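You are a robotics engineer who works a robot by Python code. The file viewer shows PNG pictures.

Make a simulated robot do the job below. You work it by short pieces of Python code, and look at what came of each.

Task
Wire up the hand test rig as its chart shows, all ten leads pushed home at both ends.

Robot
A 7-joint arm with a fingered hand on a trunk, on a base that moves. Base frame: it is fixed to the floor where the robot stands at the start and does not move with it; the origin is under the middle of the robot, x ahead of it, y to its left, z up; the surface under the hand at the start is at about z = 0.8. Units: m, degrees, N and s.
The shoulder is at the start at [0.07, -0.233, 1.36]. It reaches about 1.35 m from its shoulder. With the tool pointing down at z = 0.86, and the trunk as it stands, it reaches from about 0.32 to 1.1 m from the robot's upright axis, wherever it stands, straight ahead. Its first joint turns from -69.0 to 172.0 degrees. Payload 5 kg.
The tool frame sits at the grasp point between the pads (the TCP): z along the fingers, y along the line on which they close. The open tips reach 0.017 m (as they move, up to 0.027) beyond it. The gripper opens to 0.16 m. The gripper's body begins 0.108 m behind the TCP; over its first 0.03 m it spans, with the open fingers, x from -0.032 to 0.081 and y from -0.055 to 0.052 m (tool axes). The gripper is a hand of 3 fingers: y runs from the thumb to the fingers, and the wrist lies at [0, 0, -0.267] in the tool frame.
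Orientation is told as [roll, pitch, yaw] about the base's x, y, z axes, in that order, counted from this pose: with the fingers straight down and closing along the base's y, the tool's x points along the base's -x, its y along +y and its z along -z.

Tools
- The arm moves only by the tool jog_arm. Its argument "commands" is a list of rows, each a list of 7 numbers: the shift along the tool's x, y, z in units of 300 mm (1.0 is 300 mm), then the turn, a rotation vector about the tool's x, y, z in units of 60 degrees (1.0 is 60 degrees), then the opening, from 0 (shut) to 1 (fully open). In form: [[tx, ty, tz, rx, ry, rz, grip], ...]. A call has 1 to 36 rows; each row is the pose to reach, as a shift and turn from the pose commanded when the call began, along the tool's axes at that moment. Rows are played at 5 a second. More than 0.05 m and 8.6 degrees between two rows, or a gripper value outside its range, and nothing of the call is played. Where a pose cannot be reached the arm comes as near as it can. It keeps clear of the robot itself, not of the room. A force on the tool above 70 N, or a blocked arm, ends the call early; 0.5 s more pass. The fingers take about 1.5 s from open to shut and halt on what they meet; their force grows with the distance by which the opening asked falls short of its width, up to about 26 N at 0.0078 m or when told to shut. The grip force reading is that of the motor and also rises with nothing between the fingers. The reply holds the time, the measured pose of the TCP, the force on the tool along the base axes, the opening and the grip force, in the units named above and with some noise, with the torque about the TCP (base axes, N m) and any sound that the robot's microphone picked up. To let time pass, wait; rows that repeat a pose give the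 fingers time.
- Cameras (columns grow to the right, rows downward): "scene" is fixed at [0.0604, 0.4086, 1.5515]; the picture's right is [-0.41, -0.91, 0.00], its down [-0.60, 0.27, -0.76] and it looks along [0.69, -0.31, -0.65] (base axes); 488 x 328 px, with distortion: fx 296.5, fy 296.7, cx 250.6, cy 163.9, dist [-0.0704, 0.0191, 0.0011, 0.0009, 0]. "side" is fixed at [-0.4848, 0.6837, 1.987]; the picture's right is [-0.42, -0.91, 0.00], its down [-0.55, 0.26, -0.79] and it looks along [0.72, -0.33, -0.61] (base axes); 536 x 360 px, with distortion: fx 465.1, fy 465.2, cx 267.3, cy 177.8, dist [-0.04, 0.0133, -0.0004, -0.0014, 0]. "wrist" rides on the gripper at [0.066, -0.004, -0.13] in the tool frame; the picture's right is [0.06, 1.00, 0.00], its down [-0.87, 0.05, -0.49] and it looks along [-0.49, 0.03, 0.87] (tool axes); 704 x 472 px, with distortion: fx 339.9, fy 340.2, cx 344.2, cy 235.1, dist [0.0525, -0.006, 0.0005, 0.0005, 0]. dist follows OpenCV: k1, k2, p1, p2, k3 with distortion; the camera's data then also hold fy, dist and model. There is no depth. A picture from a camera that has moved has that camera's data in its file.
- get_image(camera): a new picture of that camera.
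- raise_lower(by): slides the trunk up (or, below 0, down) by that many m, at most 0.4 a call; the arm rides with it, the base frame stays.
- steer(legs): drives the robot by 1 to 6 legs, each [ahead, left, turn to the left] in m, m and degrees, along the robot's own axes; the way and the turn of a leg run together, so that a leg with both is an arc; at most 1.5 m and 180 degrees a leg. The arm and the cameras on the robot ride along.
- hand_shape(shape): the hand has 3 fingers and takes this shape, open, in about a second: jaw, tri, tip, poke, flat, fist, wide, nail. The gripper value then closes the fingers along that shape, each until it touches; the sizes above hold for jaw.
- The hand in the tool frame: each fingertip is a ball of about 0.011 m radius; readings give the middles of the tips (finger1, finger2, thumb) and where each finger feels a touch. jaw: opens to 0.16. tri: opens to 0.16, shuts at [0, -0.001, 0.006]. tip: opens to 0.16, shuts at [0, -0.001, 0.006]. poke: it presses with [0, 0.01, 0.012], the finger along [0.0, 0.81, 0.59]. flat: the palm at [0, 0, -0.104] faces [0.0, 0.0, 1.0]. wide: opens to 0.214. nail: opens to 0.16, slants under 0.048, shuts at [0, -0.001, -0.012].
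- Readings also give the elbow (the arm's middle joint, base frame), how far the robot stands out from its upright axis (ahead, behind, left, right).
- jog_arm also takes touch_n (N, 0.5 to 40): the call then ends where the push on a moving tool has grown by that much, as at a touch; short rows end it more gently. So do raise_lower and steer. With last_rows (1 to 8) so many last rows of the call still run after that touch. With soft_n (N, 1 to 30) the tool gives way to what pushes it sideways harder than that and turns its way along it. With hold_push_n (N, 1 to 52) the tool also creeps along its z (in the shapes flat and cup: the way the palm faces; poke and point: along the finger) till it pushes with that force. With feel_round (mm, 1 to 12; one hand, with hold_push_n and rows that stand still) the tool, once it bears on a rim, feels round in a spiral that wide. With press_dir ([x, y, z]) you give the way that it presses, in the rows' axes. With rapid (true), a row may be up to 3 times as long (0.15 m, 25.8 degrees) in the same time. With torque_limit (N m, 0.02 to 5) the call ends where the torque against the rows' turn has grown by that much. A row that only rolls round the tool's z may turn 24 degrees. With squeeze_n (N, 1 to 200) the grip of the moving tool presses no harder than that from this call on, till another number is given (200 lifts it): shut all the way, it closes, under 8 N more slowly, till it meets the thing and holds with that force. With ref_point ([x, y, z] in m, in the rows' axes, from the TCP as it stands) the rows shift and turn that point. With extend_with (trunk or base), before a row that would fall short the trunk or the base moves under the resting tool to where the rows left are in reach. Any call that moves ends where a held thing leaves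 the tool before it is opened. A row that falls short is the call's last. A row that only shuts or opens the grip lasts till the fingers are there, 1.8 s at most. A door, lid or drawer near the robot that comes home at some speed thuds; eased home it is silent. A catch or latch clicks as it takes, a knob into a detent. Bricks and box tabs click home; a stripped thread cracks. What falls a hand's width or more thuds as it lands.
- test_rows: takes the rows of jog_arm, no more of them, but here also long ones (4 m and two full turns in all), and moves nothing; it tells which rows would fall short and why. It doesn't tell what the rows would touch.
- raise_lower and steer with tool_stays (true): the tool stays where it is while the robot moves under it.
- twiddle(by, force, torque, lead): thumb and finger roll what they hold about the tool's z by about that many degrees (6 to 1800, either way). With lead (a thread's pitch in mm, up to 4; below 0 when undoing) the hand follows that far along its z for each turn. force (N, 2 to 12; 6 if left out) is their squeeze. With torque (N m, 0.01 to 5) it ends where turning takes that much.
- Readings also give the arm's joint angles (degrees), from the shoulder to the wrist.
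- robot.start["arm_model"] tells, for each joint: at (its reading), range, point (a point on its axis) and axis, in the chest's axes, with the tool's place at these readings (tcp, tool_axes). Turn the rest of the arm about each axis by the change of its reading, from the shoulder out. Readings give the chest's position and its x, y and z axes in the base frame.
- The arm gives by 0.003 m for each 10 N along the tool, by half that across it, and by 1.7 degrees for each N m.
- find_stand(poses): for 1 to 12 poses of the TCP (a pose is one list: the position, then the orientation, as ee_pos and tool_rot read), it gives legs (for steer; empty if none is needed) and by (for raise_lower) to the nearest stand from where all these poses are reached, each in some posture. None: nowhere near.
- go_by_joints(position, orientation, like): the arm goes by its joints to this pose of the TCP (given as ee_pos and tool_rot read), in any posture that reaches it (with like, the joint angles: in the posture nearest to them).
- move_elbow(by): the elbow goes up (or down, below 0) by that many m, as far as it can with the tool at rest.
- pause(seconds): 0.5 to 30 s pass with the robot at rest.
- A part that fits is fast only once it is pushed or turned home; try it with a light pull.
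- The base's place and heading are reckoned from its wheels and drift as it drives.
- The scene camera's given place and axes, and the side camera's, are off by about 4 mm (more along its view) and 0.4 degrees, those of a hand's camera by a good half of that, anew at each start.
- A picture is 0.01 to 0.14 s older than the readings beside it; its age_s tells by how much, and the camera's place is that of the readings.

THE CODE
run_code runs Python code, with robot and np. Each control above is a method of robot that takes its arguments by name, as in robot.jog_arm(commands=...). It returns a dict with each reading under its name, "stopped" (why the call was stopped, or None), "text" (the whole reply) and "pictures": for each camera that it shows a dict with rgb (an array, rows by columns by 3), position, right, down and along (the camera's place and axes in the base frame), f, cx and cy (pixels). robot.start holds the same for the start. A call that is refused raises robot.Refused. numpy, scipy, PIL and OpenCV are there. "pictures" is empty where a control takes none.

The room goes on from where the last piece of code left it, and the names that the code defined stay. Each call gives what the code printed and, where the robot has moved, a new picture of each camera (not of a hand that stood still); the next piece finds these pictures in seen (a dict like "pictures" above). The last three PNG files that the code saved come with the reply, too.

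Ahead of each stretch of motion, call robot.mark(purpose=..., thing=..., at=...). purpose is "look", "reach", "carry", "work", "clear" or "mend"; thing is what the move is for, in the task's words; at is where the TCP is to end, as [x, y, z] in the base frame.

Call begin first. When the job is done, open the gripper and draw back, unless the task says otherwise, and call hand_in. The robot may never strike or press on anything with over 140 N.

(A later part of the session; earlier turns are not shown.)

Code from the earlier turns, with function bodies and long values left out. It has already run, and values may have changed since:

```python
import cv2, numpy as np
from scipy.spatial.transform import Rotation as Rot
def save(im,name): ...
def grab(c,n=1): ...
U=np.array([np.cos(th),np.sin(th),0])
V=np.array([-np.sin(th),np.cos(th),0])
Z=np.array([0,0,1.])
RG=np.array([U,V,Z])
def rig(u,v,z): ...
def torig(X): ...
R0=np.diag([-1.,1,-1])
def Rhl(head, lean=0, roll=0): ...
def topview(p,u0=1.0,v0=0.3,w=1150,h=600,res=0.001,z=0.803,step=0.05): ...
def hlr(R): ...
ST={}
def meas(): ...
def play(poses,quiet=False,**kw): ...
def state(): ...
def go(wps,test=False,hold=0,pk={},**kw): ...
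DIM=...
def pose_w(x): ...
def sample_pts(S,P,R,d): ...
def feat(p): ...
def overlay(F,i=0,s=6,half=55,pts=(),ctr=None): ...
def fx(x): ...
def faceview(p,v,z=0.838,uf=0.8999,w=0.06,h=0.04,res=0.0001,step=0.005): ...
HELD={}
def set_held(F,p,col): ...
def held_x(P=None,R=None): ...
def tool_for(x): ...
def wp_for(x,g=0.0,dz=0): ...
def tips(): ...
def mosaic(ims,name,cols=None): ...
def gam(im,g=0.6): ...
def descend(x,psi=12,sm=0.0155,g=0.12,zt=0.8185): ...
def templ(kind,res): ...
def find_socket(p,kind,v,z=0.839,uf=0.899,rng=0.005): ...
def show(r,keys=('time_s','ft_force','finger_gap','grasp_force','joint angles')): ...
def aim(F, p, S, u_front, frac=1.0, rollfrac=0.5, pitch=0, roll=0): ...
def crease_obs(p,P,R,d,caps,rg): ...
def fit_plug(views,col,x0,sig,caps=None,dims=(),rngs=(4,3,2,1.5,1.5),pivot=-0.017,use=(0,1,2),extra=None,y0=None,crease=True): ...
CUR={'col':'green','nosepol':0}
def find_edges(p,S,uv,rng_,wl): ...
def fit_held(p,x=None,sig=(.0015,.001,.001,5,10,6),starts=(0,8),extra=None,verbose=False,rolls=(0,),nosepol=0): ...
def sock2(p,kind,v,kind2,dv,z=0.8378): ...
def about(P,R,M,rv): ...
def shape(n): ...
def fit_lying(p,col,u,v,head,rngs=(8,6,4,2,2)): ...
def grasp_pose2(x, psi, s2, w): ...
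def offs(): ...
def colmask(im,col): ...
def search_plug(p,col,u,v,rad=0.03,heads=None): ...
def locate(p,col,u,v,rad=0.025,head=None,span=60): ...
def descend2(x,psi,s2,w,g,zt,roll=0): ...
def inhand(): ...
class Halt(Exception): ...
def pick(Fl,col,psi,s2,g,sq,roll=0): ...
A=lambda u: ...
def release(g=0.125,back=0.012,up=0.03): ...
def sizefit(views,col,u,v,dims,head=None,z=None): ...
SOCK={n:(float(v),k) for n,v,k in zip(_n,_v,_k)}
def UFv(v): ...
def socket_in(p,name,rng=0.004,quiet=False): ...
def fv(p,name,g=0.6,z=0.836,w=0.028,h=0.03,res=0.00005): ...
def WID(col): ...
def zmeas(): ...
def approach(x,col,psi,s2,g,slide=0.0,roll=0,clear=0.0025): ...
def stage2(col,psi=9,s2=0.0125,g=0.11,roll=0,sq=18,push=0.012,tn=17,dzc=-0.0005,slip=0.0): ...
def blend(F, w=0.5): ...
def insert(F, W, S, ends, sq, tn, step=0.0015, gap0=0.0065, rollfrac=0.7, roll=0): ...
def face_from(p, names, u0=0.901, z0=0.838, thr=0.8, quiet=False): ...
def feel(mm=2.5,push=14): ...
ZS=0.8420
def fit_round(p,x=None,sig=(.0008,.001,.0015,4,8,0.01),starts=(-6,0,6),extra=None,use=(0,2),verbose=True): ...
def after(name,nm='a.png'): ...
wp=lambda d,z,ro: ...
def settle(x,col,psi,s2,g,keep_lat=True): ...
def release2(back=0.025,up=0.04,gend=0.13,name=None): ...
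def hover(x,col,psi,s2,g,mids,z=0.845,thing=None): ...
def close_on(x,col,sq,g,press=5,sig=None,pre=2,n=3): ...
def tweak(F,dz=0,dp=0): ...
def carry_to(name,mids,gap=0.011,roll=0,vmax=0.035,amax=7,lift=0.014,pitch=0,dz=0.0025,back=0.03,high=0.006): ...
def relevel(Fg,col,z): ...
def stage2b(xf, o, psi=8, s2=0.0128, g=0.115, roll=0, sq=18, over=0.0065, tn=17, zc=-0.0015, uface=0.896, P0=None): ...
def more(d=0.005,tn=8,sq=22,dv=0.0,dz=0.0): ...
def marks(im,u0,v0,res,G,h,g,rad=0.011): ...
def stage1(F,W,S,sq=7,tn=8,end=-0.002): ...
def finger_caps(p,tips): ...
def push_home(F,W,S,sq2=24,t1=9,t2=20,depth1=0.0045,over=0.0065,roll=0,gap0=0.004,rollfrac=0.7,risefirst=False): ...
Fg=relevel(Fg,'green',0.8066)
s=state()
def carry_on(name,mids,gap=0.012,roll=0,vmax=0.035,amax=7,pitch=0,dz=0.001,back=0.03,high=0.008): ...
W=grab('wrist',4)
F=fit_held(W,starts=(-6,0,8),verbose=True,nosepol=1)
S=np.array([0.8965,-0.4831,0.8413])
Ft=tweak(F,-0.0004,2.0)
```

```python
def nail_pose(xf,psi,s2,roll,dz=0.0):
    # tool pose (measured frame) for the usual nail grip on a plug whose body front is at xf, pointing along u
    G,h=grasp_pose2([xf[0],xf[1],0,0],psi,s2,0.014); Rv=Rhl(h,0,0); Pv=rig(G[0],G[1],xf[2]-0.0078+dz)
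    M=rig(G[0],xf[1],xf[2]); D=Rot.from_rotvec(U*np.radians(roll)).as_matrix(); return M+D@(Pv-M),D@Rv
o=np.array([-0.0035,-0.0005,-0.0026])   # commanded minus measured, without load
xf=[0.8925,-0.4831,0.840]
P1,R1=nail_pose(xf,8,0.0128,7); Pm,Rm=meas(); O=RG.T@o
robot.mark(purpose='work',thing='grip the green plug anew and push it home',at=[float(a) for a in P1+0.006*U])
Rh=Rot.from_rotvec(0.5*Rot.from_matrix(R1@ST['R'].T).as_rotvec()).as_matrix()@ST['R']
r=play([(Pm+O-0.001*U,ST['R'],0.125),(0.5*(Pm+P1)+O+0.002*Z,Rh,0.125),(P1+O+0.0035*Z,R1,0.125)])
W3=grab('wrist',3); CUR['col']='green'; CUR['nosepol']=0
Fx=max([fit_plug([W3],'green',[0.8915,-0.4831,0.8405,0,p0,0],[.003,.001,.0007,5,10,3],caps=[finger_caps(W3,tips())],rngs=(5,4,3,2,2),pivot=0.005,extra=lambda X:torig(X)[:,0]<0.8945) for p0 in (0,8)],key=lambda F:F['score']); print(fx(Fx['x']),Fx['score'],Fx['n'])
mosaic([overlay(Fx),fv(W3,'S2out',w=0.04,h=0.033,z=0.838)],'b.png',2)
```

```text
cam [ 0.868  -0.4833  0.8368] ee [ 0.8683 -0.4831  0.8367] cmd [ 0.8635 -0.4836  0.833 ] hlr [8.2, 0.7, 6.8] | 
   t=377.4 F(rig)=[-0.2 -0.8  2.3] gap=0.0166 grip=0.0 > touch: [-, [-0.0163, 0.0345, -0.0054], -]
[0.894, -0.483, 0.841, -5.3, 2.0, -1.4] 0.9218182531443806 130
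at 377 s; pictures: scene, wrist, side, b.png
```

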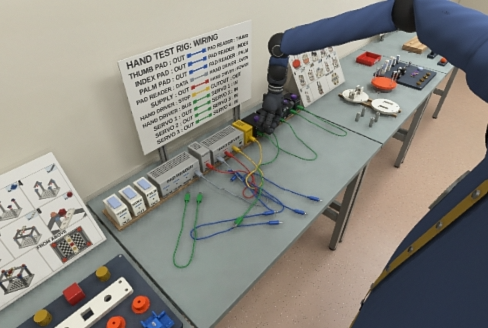

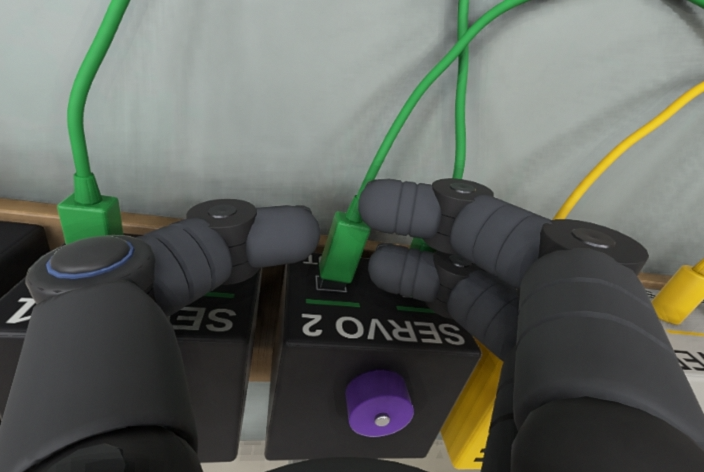

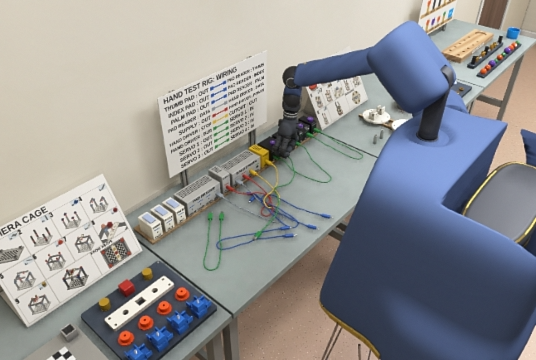

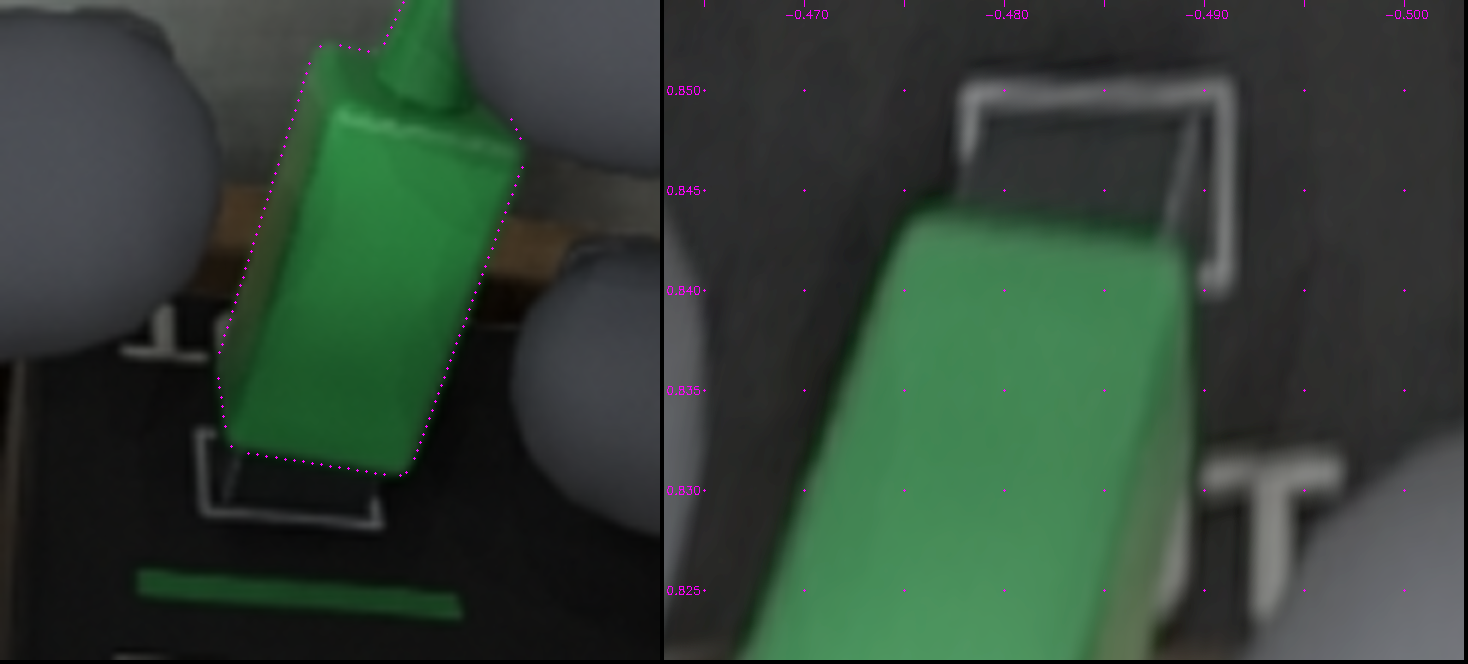

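```python
o=np.array([-0.0045,-0.0004,-0.0031]); O=RG.T@o
xf=[0.8935,-0.4827,0.8408]
P1,R1=nail_pose(xf,8,0.0135,12.5)
r=play([(P1+O+0.0018*Z,R1,0.10),(P1+O,R1,0.0),(P1+O,R1,0.0)],squeeze_n=24)
Wa=grab('wrist',1); save(Wa['rgb'],'b.png')
if r['finger_gap']<0.004: raise Halt('no plug')
r=play([(P1+O+d*U+min(d,0.004)*0.15*Z,R1,0.0) for d in np.arange(0.0015,0.0136,0.0015)],touch_n=19)
W2=after('S2out')
```

```text
cam [ 0.865  -0.4825  0.8333] ee [ 0.8663 -0.4822  0.8321] cmd [ 0.8628 -0.4823  0.8299] hlr [8.0, 1.5, 12.0] | 
   t=378.5 F(rig)=[-1.3  1.   0.1] gap=0.0087 grip=21.2 > touch: [[0.011, 0.0055, -0.0062], [-0.0145, 0.0065, -0.01], [-0.0059, -0.0079, -0.0047]]
cam [ 0.8664 -0.4829  0.8341] ee [ 0.8675 -0.4821  0.8338] cmd [ 0.8664 -0.4829  0.8341] hlr [7.8, 1.5, 11.7] | stopped in row 7: the force on the tool changed by as much as was aske
   t=380.6 F(rig)=[-4.9 -3.1  3.7] gap=0.006 grip=23.9 > touch: [[0.0109, 0.0052, -0.0055], [-0.0144, 0.0083, -0.0105], [-0.0074, -0.0075, -0.0017]]
at 381 s; pictures: scene, wrist, side, b.png, a.png
```

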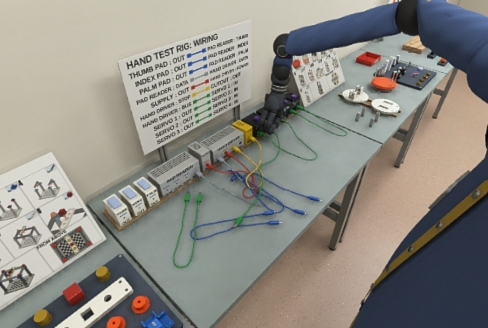

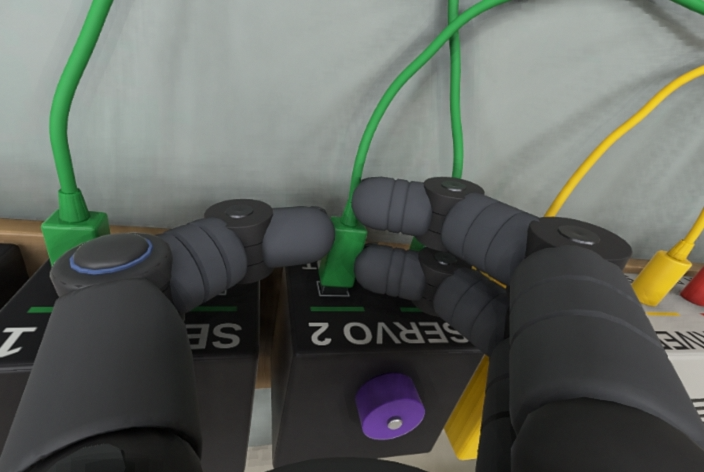

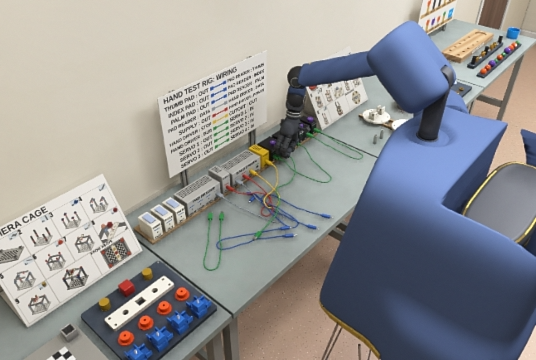

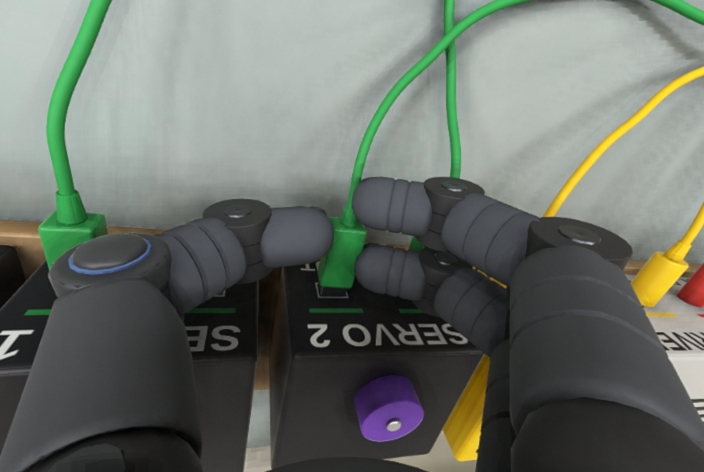

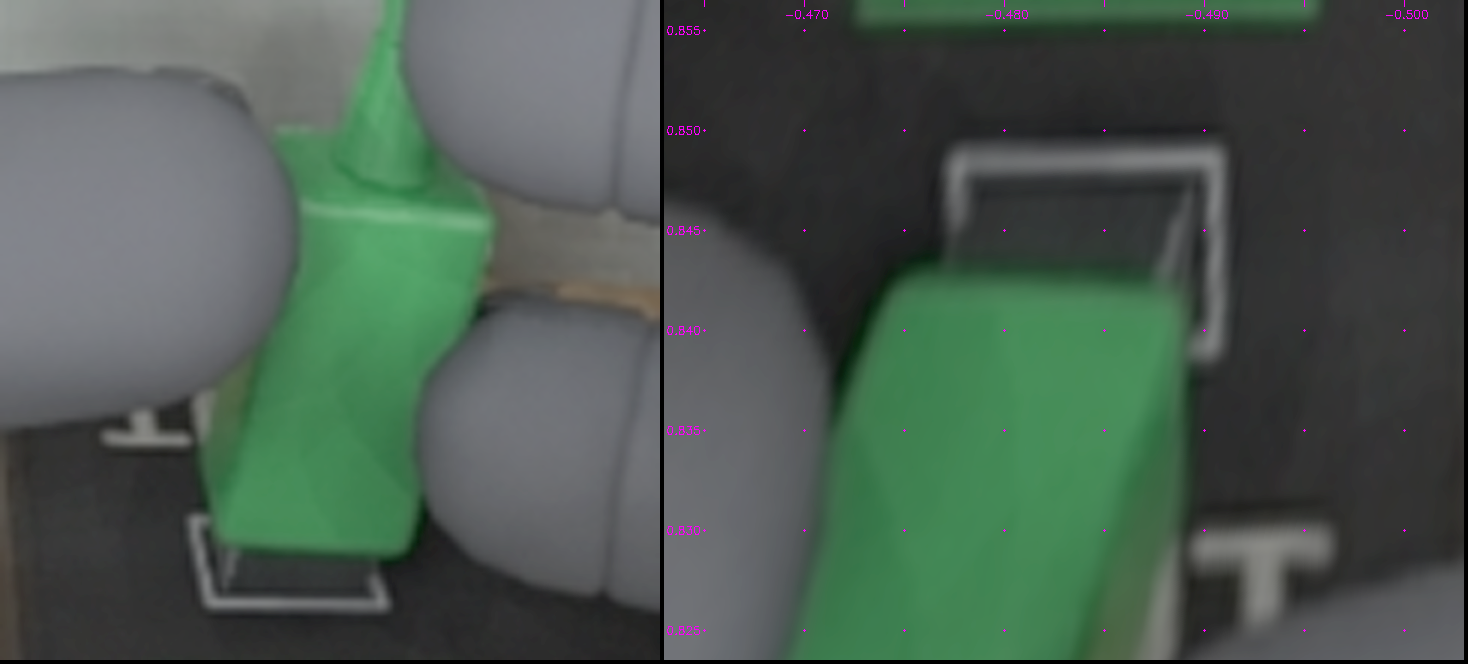

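```python
def about_axis(P,R,M,deg):
    D=Rot.from_rotvec(U*np.radians(deg)).as_matrix(); return M+D@(P-M),D@R
M=rig(0.87,-0.483,0.8408); P0,Rr=ST['P'].copy(),ST['R'].copy()
P1,R1=about_axis(P0-0.0013*U-0.0004*V+0.0008*Z,Rr,M,-4.7)
r=play([(P1,R1,0.0),(P1,R1,0.0)],squeeze_n=15)
r=play([(P1+d*U,R1,0.0) for d in np.arange(0.0015,0.0136,0.0015)],touch_n=19,squeeze_n=22)
W2=after('S2out')
```

```text
cam [ 0.8661 -0.4818  0.8349] ee [ 0.8656 -0.4815  0.834 ] cmd [ 0.8651 -0.4837  0.8349] hlr [8.1, 1.0, 7.4] | 
   t=381.4 F(rig)=[ 0.5 -1.9  0.5] gap=0.0048 grip=15.6 > touch: [[0.0104, 0.0047, -0.0057], [-0.0134, 0.0068, -0.0101], [-0.0044, -0.0078, -0.005]]
cam [ 0.8702 -0.4839  0.8337] ee [ 0.8715 -0.4836  0.8338] cmd [ 0.8702 -0.4839  0.8337] hlr [8.0, 0.9, 7.4] | stopped in row 9: the force on the tool changed by as much as was aske
   t=383.7 F(rig)=[-2.7 -2.5  1.4] gap=0.0043 grip=22.0 > touch: [[0.0105, 0.0038, -0.0047], [-0.014, 0.0078, -0.0092], [-0.0048, -0.0072, -0.0051]] > heard: snap
at 384 s; pictures: scene, wrist, side, a.png
```

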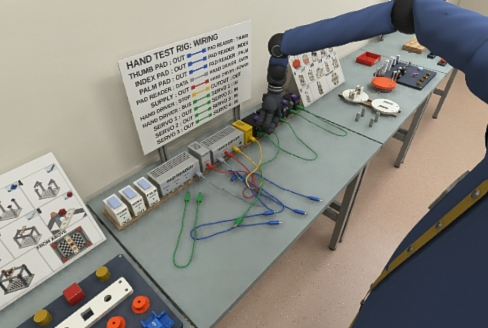

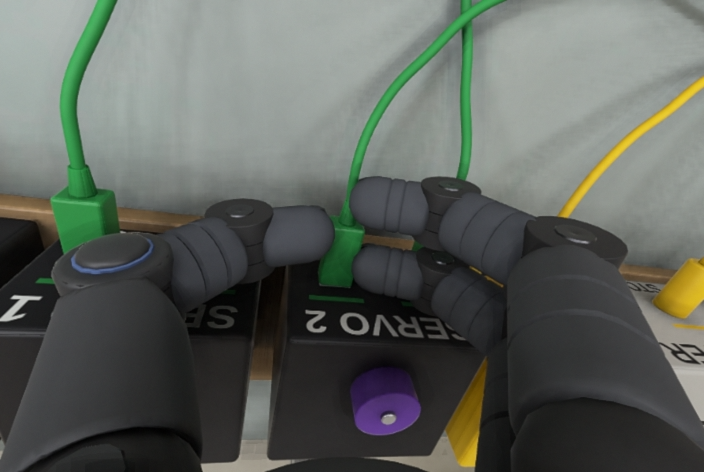

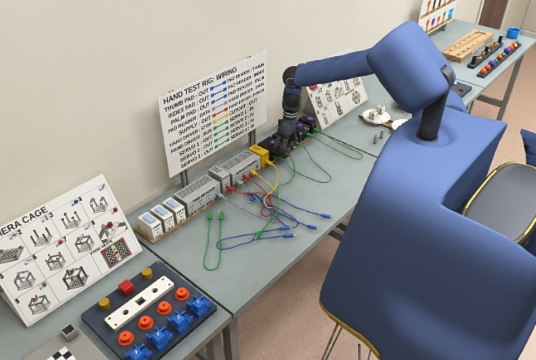

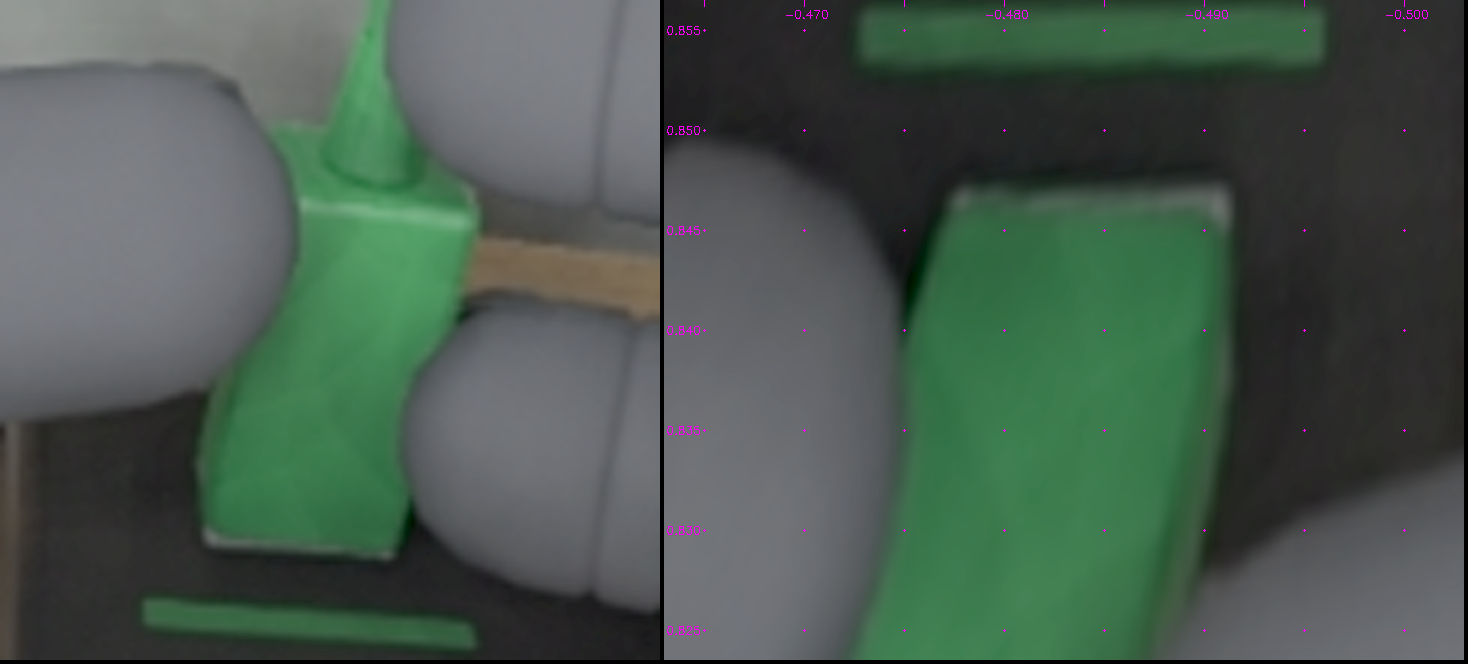

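```python
r=release2(name='green lead plug in SERVO 2 OUT',gend=0.135,back=0.02,up=0.04)
W6=grab('wrist',2); Sc=grab('scene',6)
save(topview(Sc,0.93,0.25,1500,920,0.0005,z=0.806),'a.png')
b=search_plug(Sc,'green',0.66,-0.06,0.03); print(np.round(b,4))
```

```text
cam [ 0.8507 -0.481   0.8737] ee [ 0.8514 -0.4822  0.8743] cmd [ 0.8494 -0.4839  0.8737] hlr [8.2, 0.9, 7.3] | 
   t=385.5 F(rig)=[-0.5 -1.2  0. ] gap=0.0203 grip=0.1 
[ 1.1097e+00  6.3810e-01 -4.7400e-02  1.0200e+02]
at 385 s; pictures: scene, wrist, side, a.png
```

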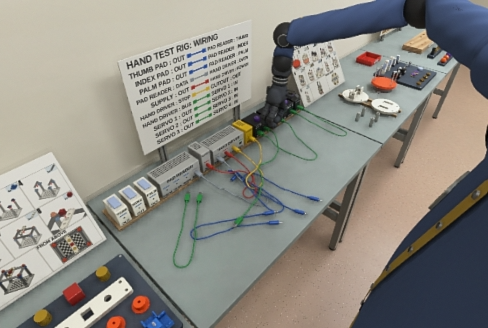

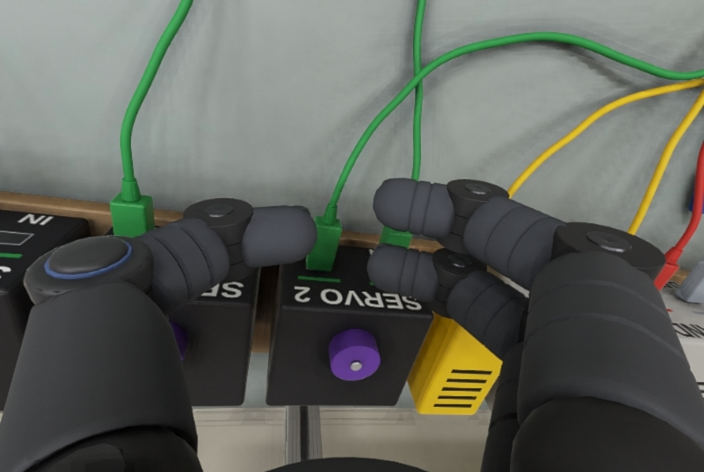

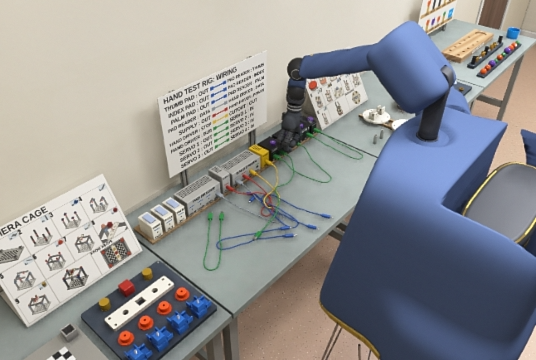

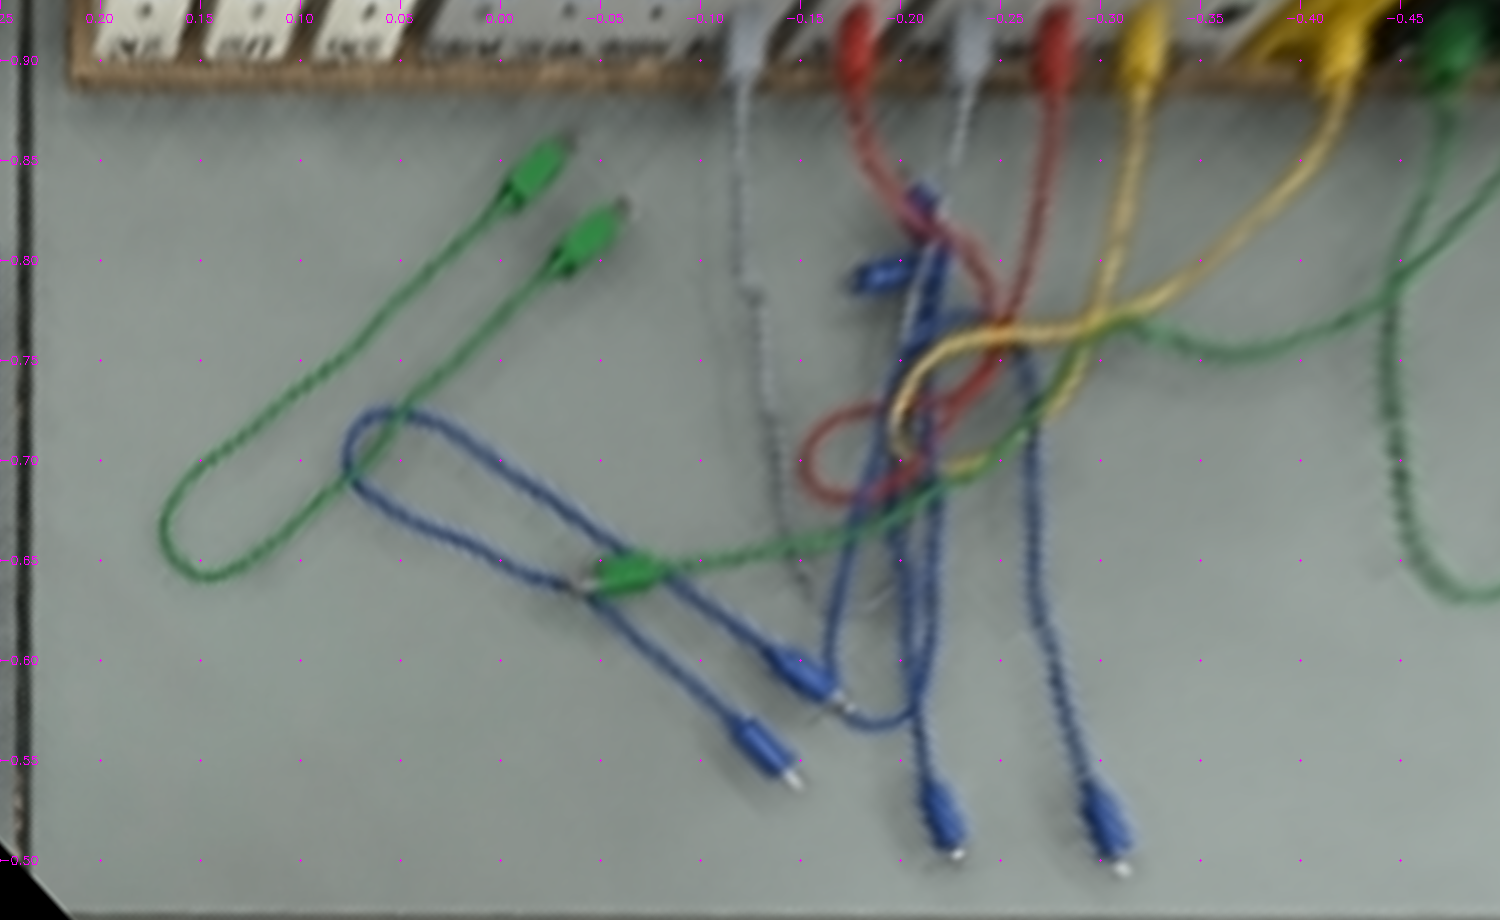

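```python
W=hover([b[1]+0.002,b[2],0,b[3]],'green',8,0.0125,0.14,[[0.79,-0.42,0.90,20,0,3,0.14],[0.69,-0.17,0.90,80,0,0,0.14]],z=0.848,thing='second plug of the green lead')
bb=search_plug(W,'green',0.643,-0.062,0.015,np.arange(80,125,3)); print(bb); CUR['col']='green'; res=[]
for z0,p0,ro in ((0.8066,0,0),(0.8085,-5,0),(0.81,0,0),(0.8085,0,12),(0.8085,0,-12)):
    Fx=fit_plug([W],'green',[bb[1],bb[2],z0,bb[3],p0,ro],[.004,.004,.002,8,6,10],caps=[finger_caps(W,tips())],rngs=(5,4,3,2,2)); res.append(Fx); print(fx(Fx['x']),round(Fx['score'],2),Fx['n'])
Fl=max(res,key=lambda F:F['score'])
G,h=grasp_pose2(Fl['x'],8,0.0125,0.014)
im=marks(topview(W,0.71,0.0,750,700,0.0002,z=0.804,step=0.01),0.71,0.0,0.0002,G,h,0.135)
mosaic([overlay(Fl),im],'a.png',2)
```

```text
cam [ 0.6466 -0.0714  0.85  ] ee [ 0.646  -0.0711  0.8482] cmd [ 0.6463 -0.0719  0.8477] hlr [110.3, -0.2, -0.1] | 
   t=389.0 F(rig)=[ 0.1 -0.5 -0.2] gap=0.0219 grip=0.2 
(1.3235105276107788, np.float64(0.6416658486624354), np.float64(-0.04163401075606164), np.int64(101))
[0.643, -0.0445, 0.811, 100.4, 6.7, -3.5] 0.71 147
[0.6433, -0.0454, 0.8126, 100.5, 4.7, -2.5] 0.72 147
[0.6433, -0.0453, 0.8125, 100.5, 5.0, -2.6] 0.72 147
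[0.6427, -0.045, 0.8118, 101.2, 5.7, 12.3] 0.8 144
[0.6431, -0.0448, 0.8117, 100.4, 6.0, -3.5] 0.71 146
at 389 s; pictures: scene, wrist, side, a.png
```

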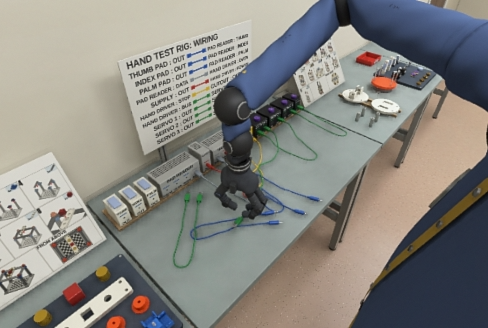

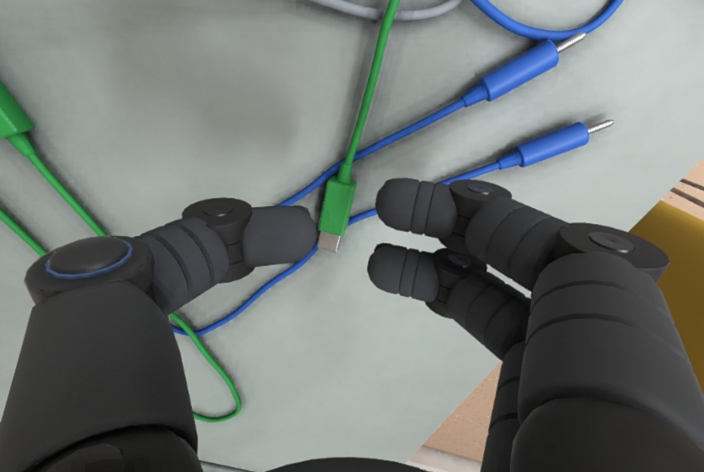

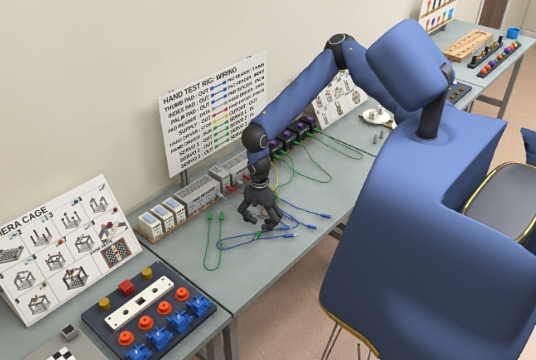

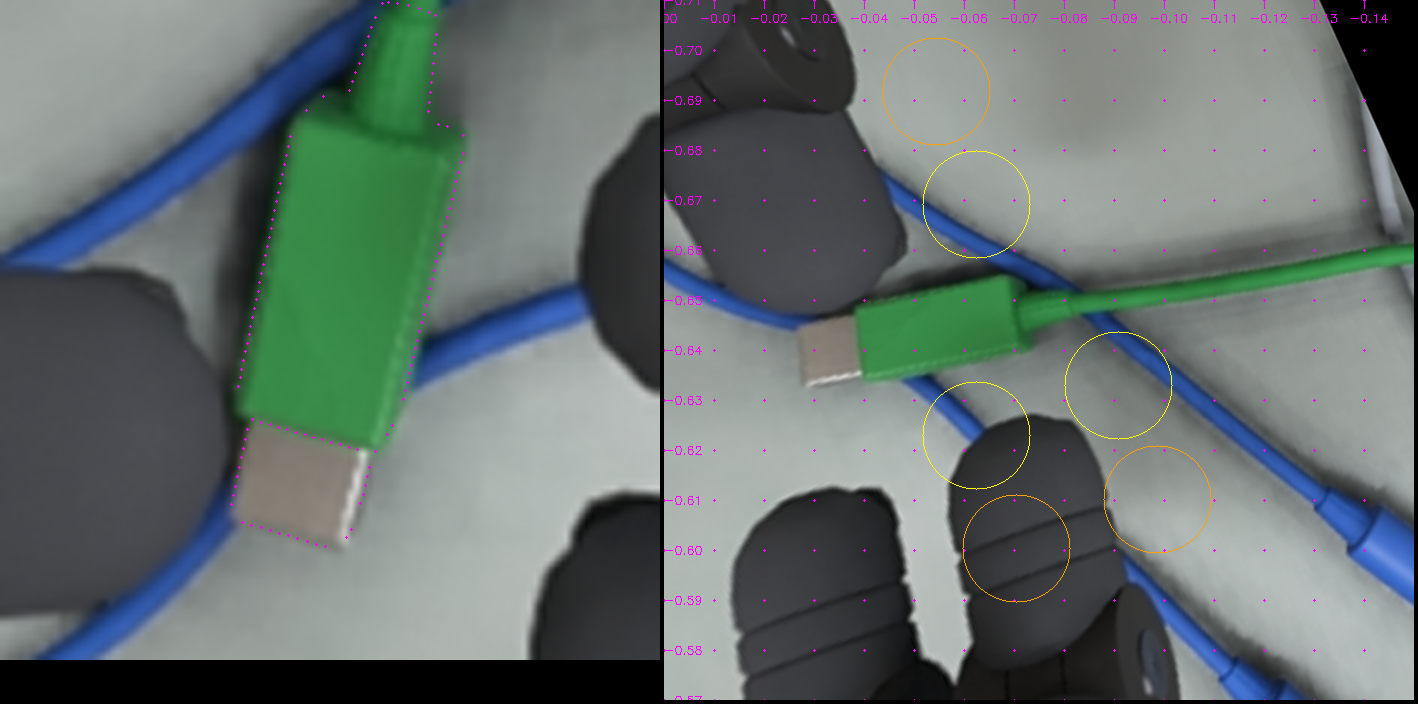

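```python
def pose_on(x,psi,s2,w,below):
    # tool pose for a grip on a plug with pose x (any pitch and roll); the TCP lies 'below' under the plug's axis
    G,h=grasp_pose2([0,0,0,0],psi,s2,w); Pp,Rp=pose_w(np.array(x,float))
    Rl=Rot.from_euler('z',psi,degrees=True).as_matrix()@R0
    return Pp+Rp@np.array([G[0],G[1],-below]),Rp@Rl
def descend_to(P,R,g,tn=2.5):
    O=RG.T@offs(); a=hlr(R); s=state(); a[0]+=360*np.round((s[3]-a[0])/360); q=torig(P+O)
    go([[q[0],q[1],q[2]+0.018,*a,g],[q[0],q[1],q[2]+0.007,*a,g]],pk=dict(vmax=0.012,ease=(0,1)),quiet=True)
    return go([[*q,*a,g]],pk=dict(vmax=0.004,ease=(0,0)),touch_n=tn)
x=np.array([0.6426,-0.0443,0.8106,101.0,5,7]); g=0.135
P,R=pose_on(x,8,0.0122,0.014,0.0034); print(torig(P),hlr(R))
r=descend_to(P,R,g)
r=play([(ST['P'],ST['R'],0.0)]*3,squeeze_n=18)
W=grab('wrist',3); CUR['col']='green'
Fg=fit_plug([W],'green',x,[.003,.003,.001,5,4,6],caps=[finger_caps(W,tips())],rngs=(6,4,3,2,2))
set_held(Fg,W,'green'); print('grasped',fx(Fg['x']),'score %.2f'%Fg['score'],inhand()); Fg['W']=W; print(tips())
save(overlay(Fg),'a.png')
```

```text
[ 0.64779976 -0.06827207  0.80495049] [108.98   5.92   6.24]
cam [ 0.6473 -0.0678  0.8053] ee [ 0.6461 -0.0663  0.8053] cmd [ 0.6474 -0.0684  0.8035] hlr [109.5, 5.8, 6.0] | 
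   t=391.0 F(rig)=[ 0.4 -0.4  0.8] gap=0.0219 grip=0.1 
cam [ 0.6475 -0.0677  0.8051] ee [ 0.6464 -0.0662  0.8052] cmd [ 0.6474 -0.0684  0.8035] hlr [109.5, 5.8, 6.0] | 
   t=393.4 F(rig)=[-0.9  0.8  3. ] gap=0.0062 grip=16.6 > mean force: [-0.28, -0.24, 1.08] > touch: [[0.0151, 0.0063, -0.0042], [-0.0105, 0.0071, -0.0044], [-0.0052, -0.0077, -0.0051]]
grasped [0.6434, -0.0469, 0.8095, 101.4, 0.1, 8.8] score 0.69 [[-38.7, 10.1, 4.7], [-9.4, 16.2, 7.6], [-19.9, -15.5, 9.7]]
[[0.0149, 0.0128, -0.0108], [-0.0151, 0.0143, -0.0115], [-0.0001, -0.0156, -0.0133]]
at 393 s; pictures: scene, wrist, side, a.png
```

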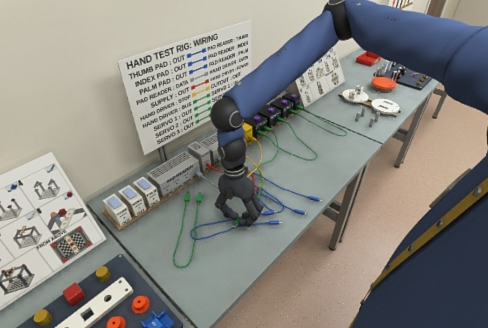

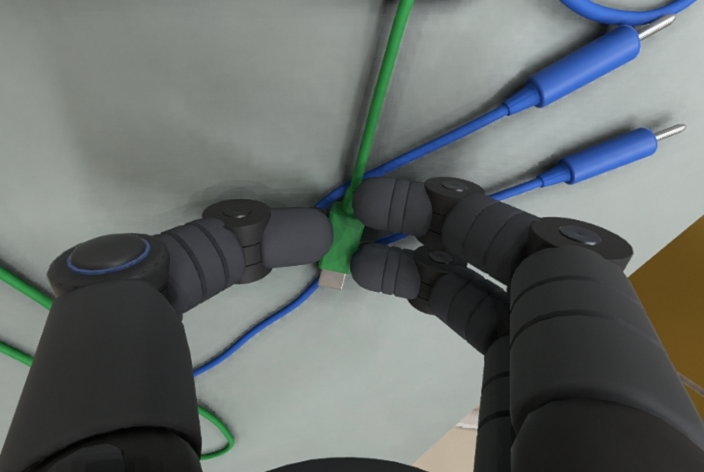

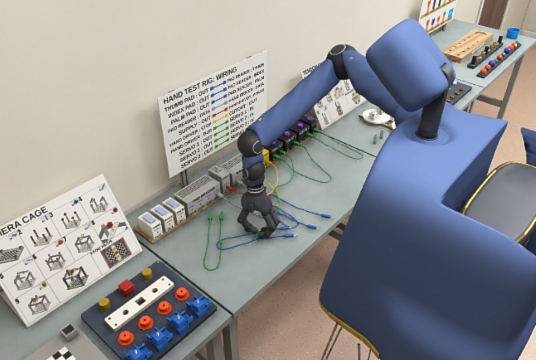

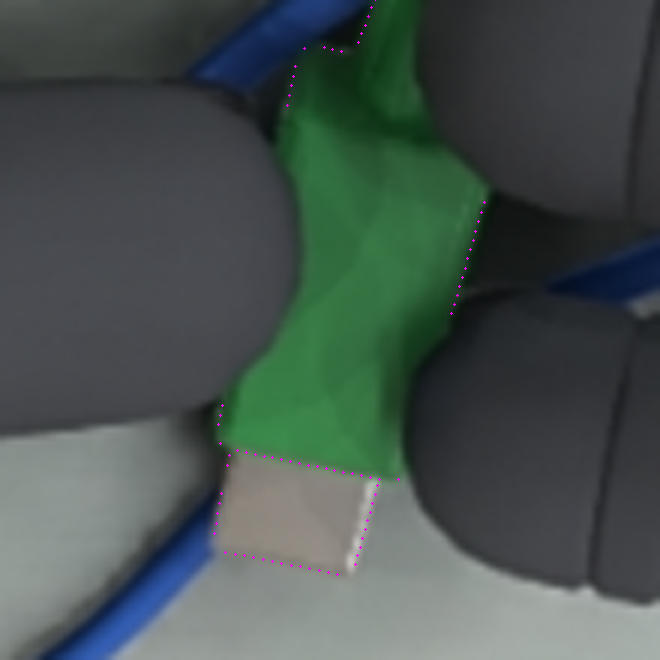

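```python
r=carry_to('S3in',[[0.645,-0.10,0.885,100,3,3,0],[0.56,-0.36,0.98,55,0,0,0],[0.68,-0.62,0.93,12,0,0,0],[0.79,-0.633,0.868,8,0,0,0]],vmax=0.034,amax=6,gap=0.014,high=0.008,dz=0.002,pitch=-3,back=0.015,lift=0.02)
W=grab('wrist',4); print('pred',fx(held_x()))
F=fit_held(W,starts=(-6,0,8),verbose=True,nosepol=1,rolls=(0,-5)); S,c=socket_in(W,'S3in'); print(tips())
mosaic([overlay(F),fv(W,'S3in',w=0.04,h=0.033,z=0.838)],'b.png',2)
```

```text
cam [ 0.8519 -0.6326  0.8403] ee [ 0.8524 -0.6309  0.8409] cmd [ 0.8501 -0.6336  0.8408] hlr [9.1, 1.2, -2.1] | 
   t=400.1 F(rig)=[-0.2 -0.5  0. ] gap=0.0056 grip=17.8 > touch: [[0.0114, 0.0051, -0.0026], [-0.0103, 0.0075, -0.0034], [-0.0041, -0.0079, -0.0052]]
pred [0.8733, -0.6319, 0.8434, 0.3, -3.3, 0.1]
    [0.8732, -0.6312, 0.843, 3.2, -2.9, 0.6] 0.9 101
    [0.8732, -0.6312, 0.843, 3.2, -2.9, 0.6] 0.9 101
    [0.8732, -0.6312, 0.843, 3.2, -2.9, 0.5] 0.89 101
    [0.8732, -0.6312, 0.843, 3.2, -2.9, 0.6] 0.9 101
    [0.8732, -0.6312, 0.843, 3.2, -2.9, 0.6] 0.9 101
    [0.8732, -0.6312, 0.843, 3.2, -2.9, 0.5] 0.89 101
fit [0.8732, -0.6312, 0.843, 3.2, -2.9, 0.6] score 0.90 n 101 W 14.2 11.5 tip [ 0.884  -0.6306  0.8425]
socket S3in [ 0.8965 -0.6336  0.8416] in plane [ 0.8963 -0.6336  0.8418] match 0.85
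[[0.0142, 0.0121, -0.0121], [-0.0151, 0.0143, -0.0115], [-0.0001, -0.0156, -0.0133]]
at 400 s; pictures: scene, wrist, side, b.png
```

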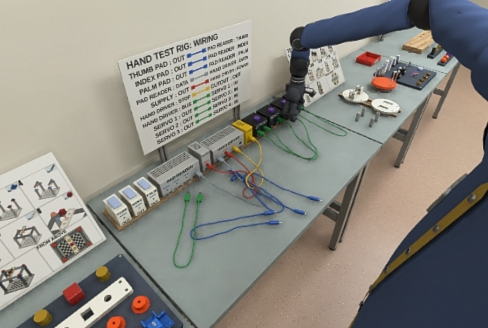

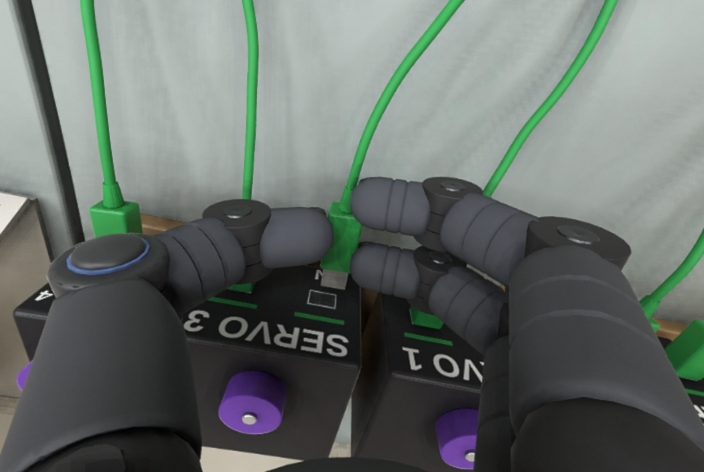

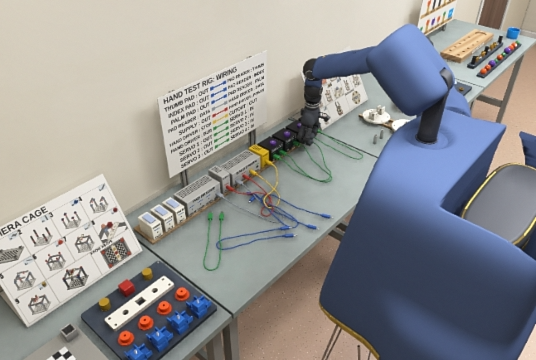

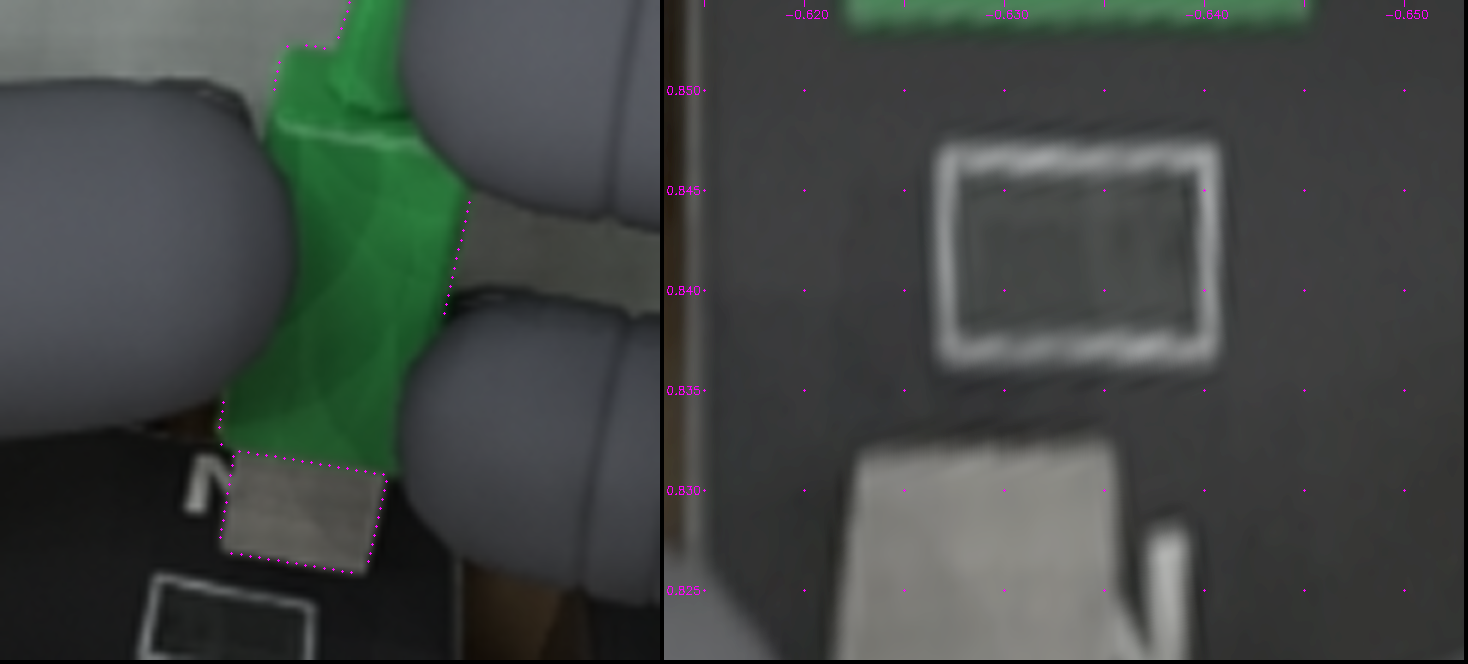

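```python
def enter(F,W,S,roll=0,pitch=-2,end=0.001,tn=11):
    Ft=tweak(F,0.0108*np.sin(np.radians(pitch)),-pitch); set_held(F,W,'green')
    Pe,Re=aim(Ft,W,S,S[0],rollfrac=1.0,roll=roll); u0=F['x'][0]-S[0]; ST['o']=offs(); print('tool',hlr(Re))
    robot.mark(purpose='work',thing='push the green plug into its socket',at=[float(a) for a in Pe-0.003*U])
    us=[u for u in (-0.019,-0.0165,-0.0145) if u>u0]+list(np.arange(-0.0125,end+1e-6,0.0015))
    r=play([(Pe+u*U,Re,0.0) for u in us],touch_n=tn); ST['snap']='snap' in r['text']
    W2=grab('wrist',2); F2=fit_held(W2,starts=(-4,4),nosepol=0,extra=lambda X:torig(X)[:,0]<0.8945,sig=(.003,.001,.001,5,10,6))
    print('body front %.1f mm from the face'%((S[0]+0.002-F2['x'][0])*1000),tips())
    return F2,W2
S=np.array([0.8965,-0.6336,0.8413])
F2,W2=enter(F,W,S,roll=0.3)
mosaic([overlay(F2),fv(W2,'S3in',w=0.04,h=0.033,z=0.838)],'b.png',2)
```

```text
tool [ 5.61  2.32 -2.61]
cam [ 0.8725 -0.6339  0.8389] ee [ 0.8737 -0.6334  0.8382] cmd [ 0.8743 -0.6348  0.8391] hlr [5.6, 2.3, -2.6] | 
   t=402.9 F(rig)=[-7.4 -0.   1.4] gap=0.0054 grip=18.2 > touch: [[0.0098, 0.0045, -0.0031], [-0.012, 0.0071, -0.0049], [-0.0028, -0.0083, -0.0048]]
fit [0.8936, -0.6336, 0.842, 0.5, -1.4, -1.2] score 0.95 n 69 W 14.3 11.0 tip [ 0.9044 -0.6335  0.8417]
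body front 4.9 mm from the face [[0.0142, 0.0121, -0.0121], [-0.0151, 0.0143, -0.0115], [0.0004, -0.0161, -0.0141]]
at 403 s; pictures: scene, wrist, side, b.png
```

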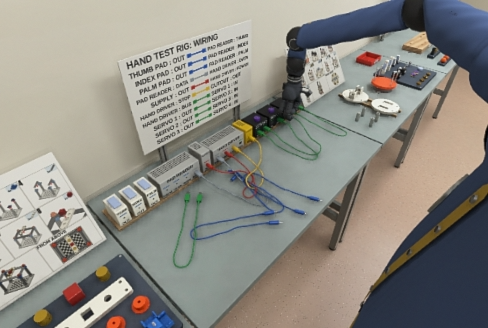

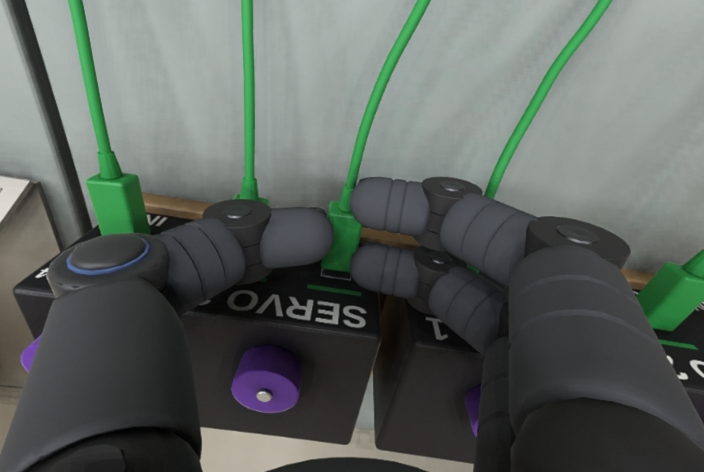

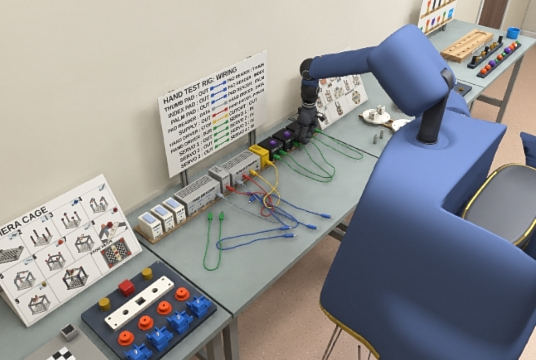

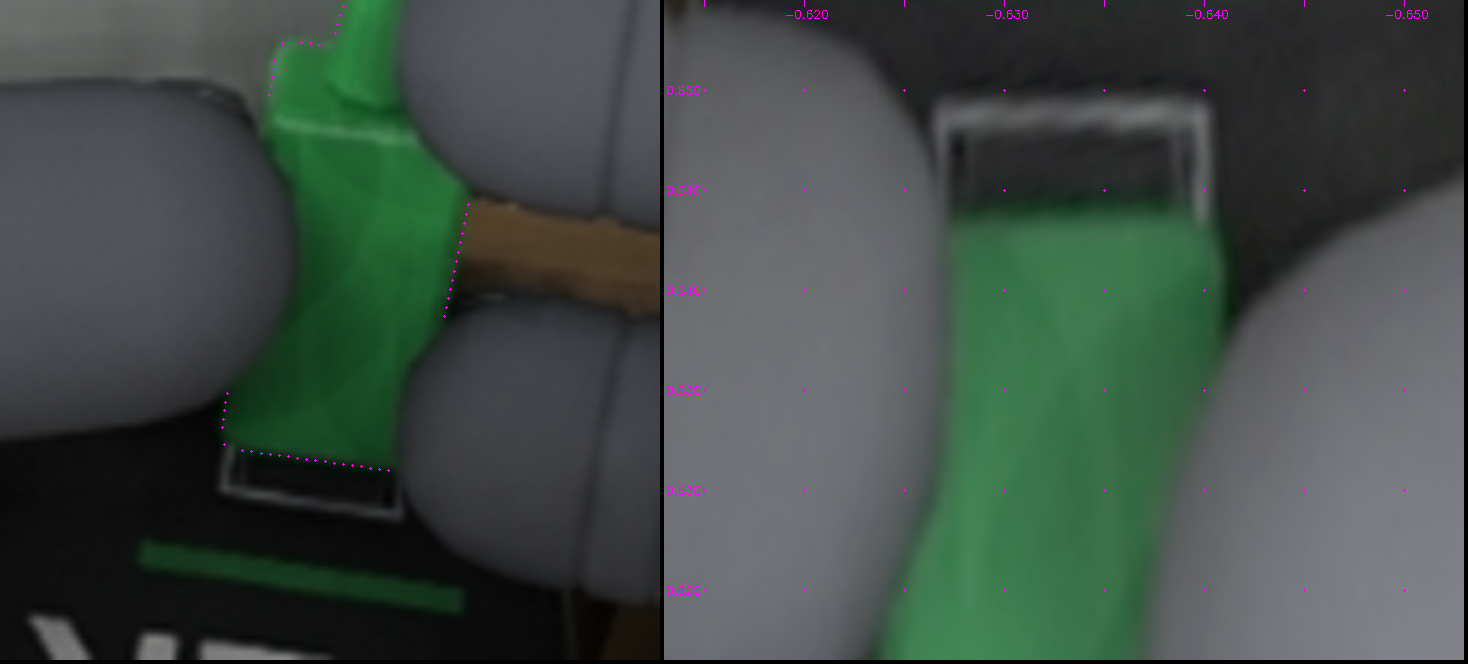

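```python
r=more(0.008,14,18)
W2=after('S3in'); print(tips())
```

```text
cam [ 0.8774 -0.6341  0.8379] ee [ 0.8793 -0.6336  0.8396] cmd [ 0.8823 -0.6348  0.8391] hlr [5.8, 2.3, -2.6] | 
   t=404.8 F(rig)=[-19.4   0.2   4.1] gap=0.0051 grip=17.5 > touch: [[0.0115, 0.006, -0.0034], [-0.0157, 0.0097, -0.0067], [-0.0042, -0.0079, -0.005]] > heard: snap
[[0.0142, 0.0121, -0.0121], [-0.0151, 0.0143, -0.0115], [0.0002, -0.0161, -0.0129]]
at 405 s; pictures: scene, wrist, side, a.png
```

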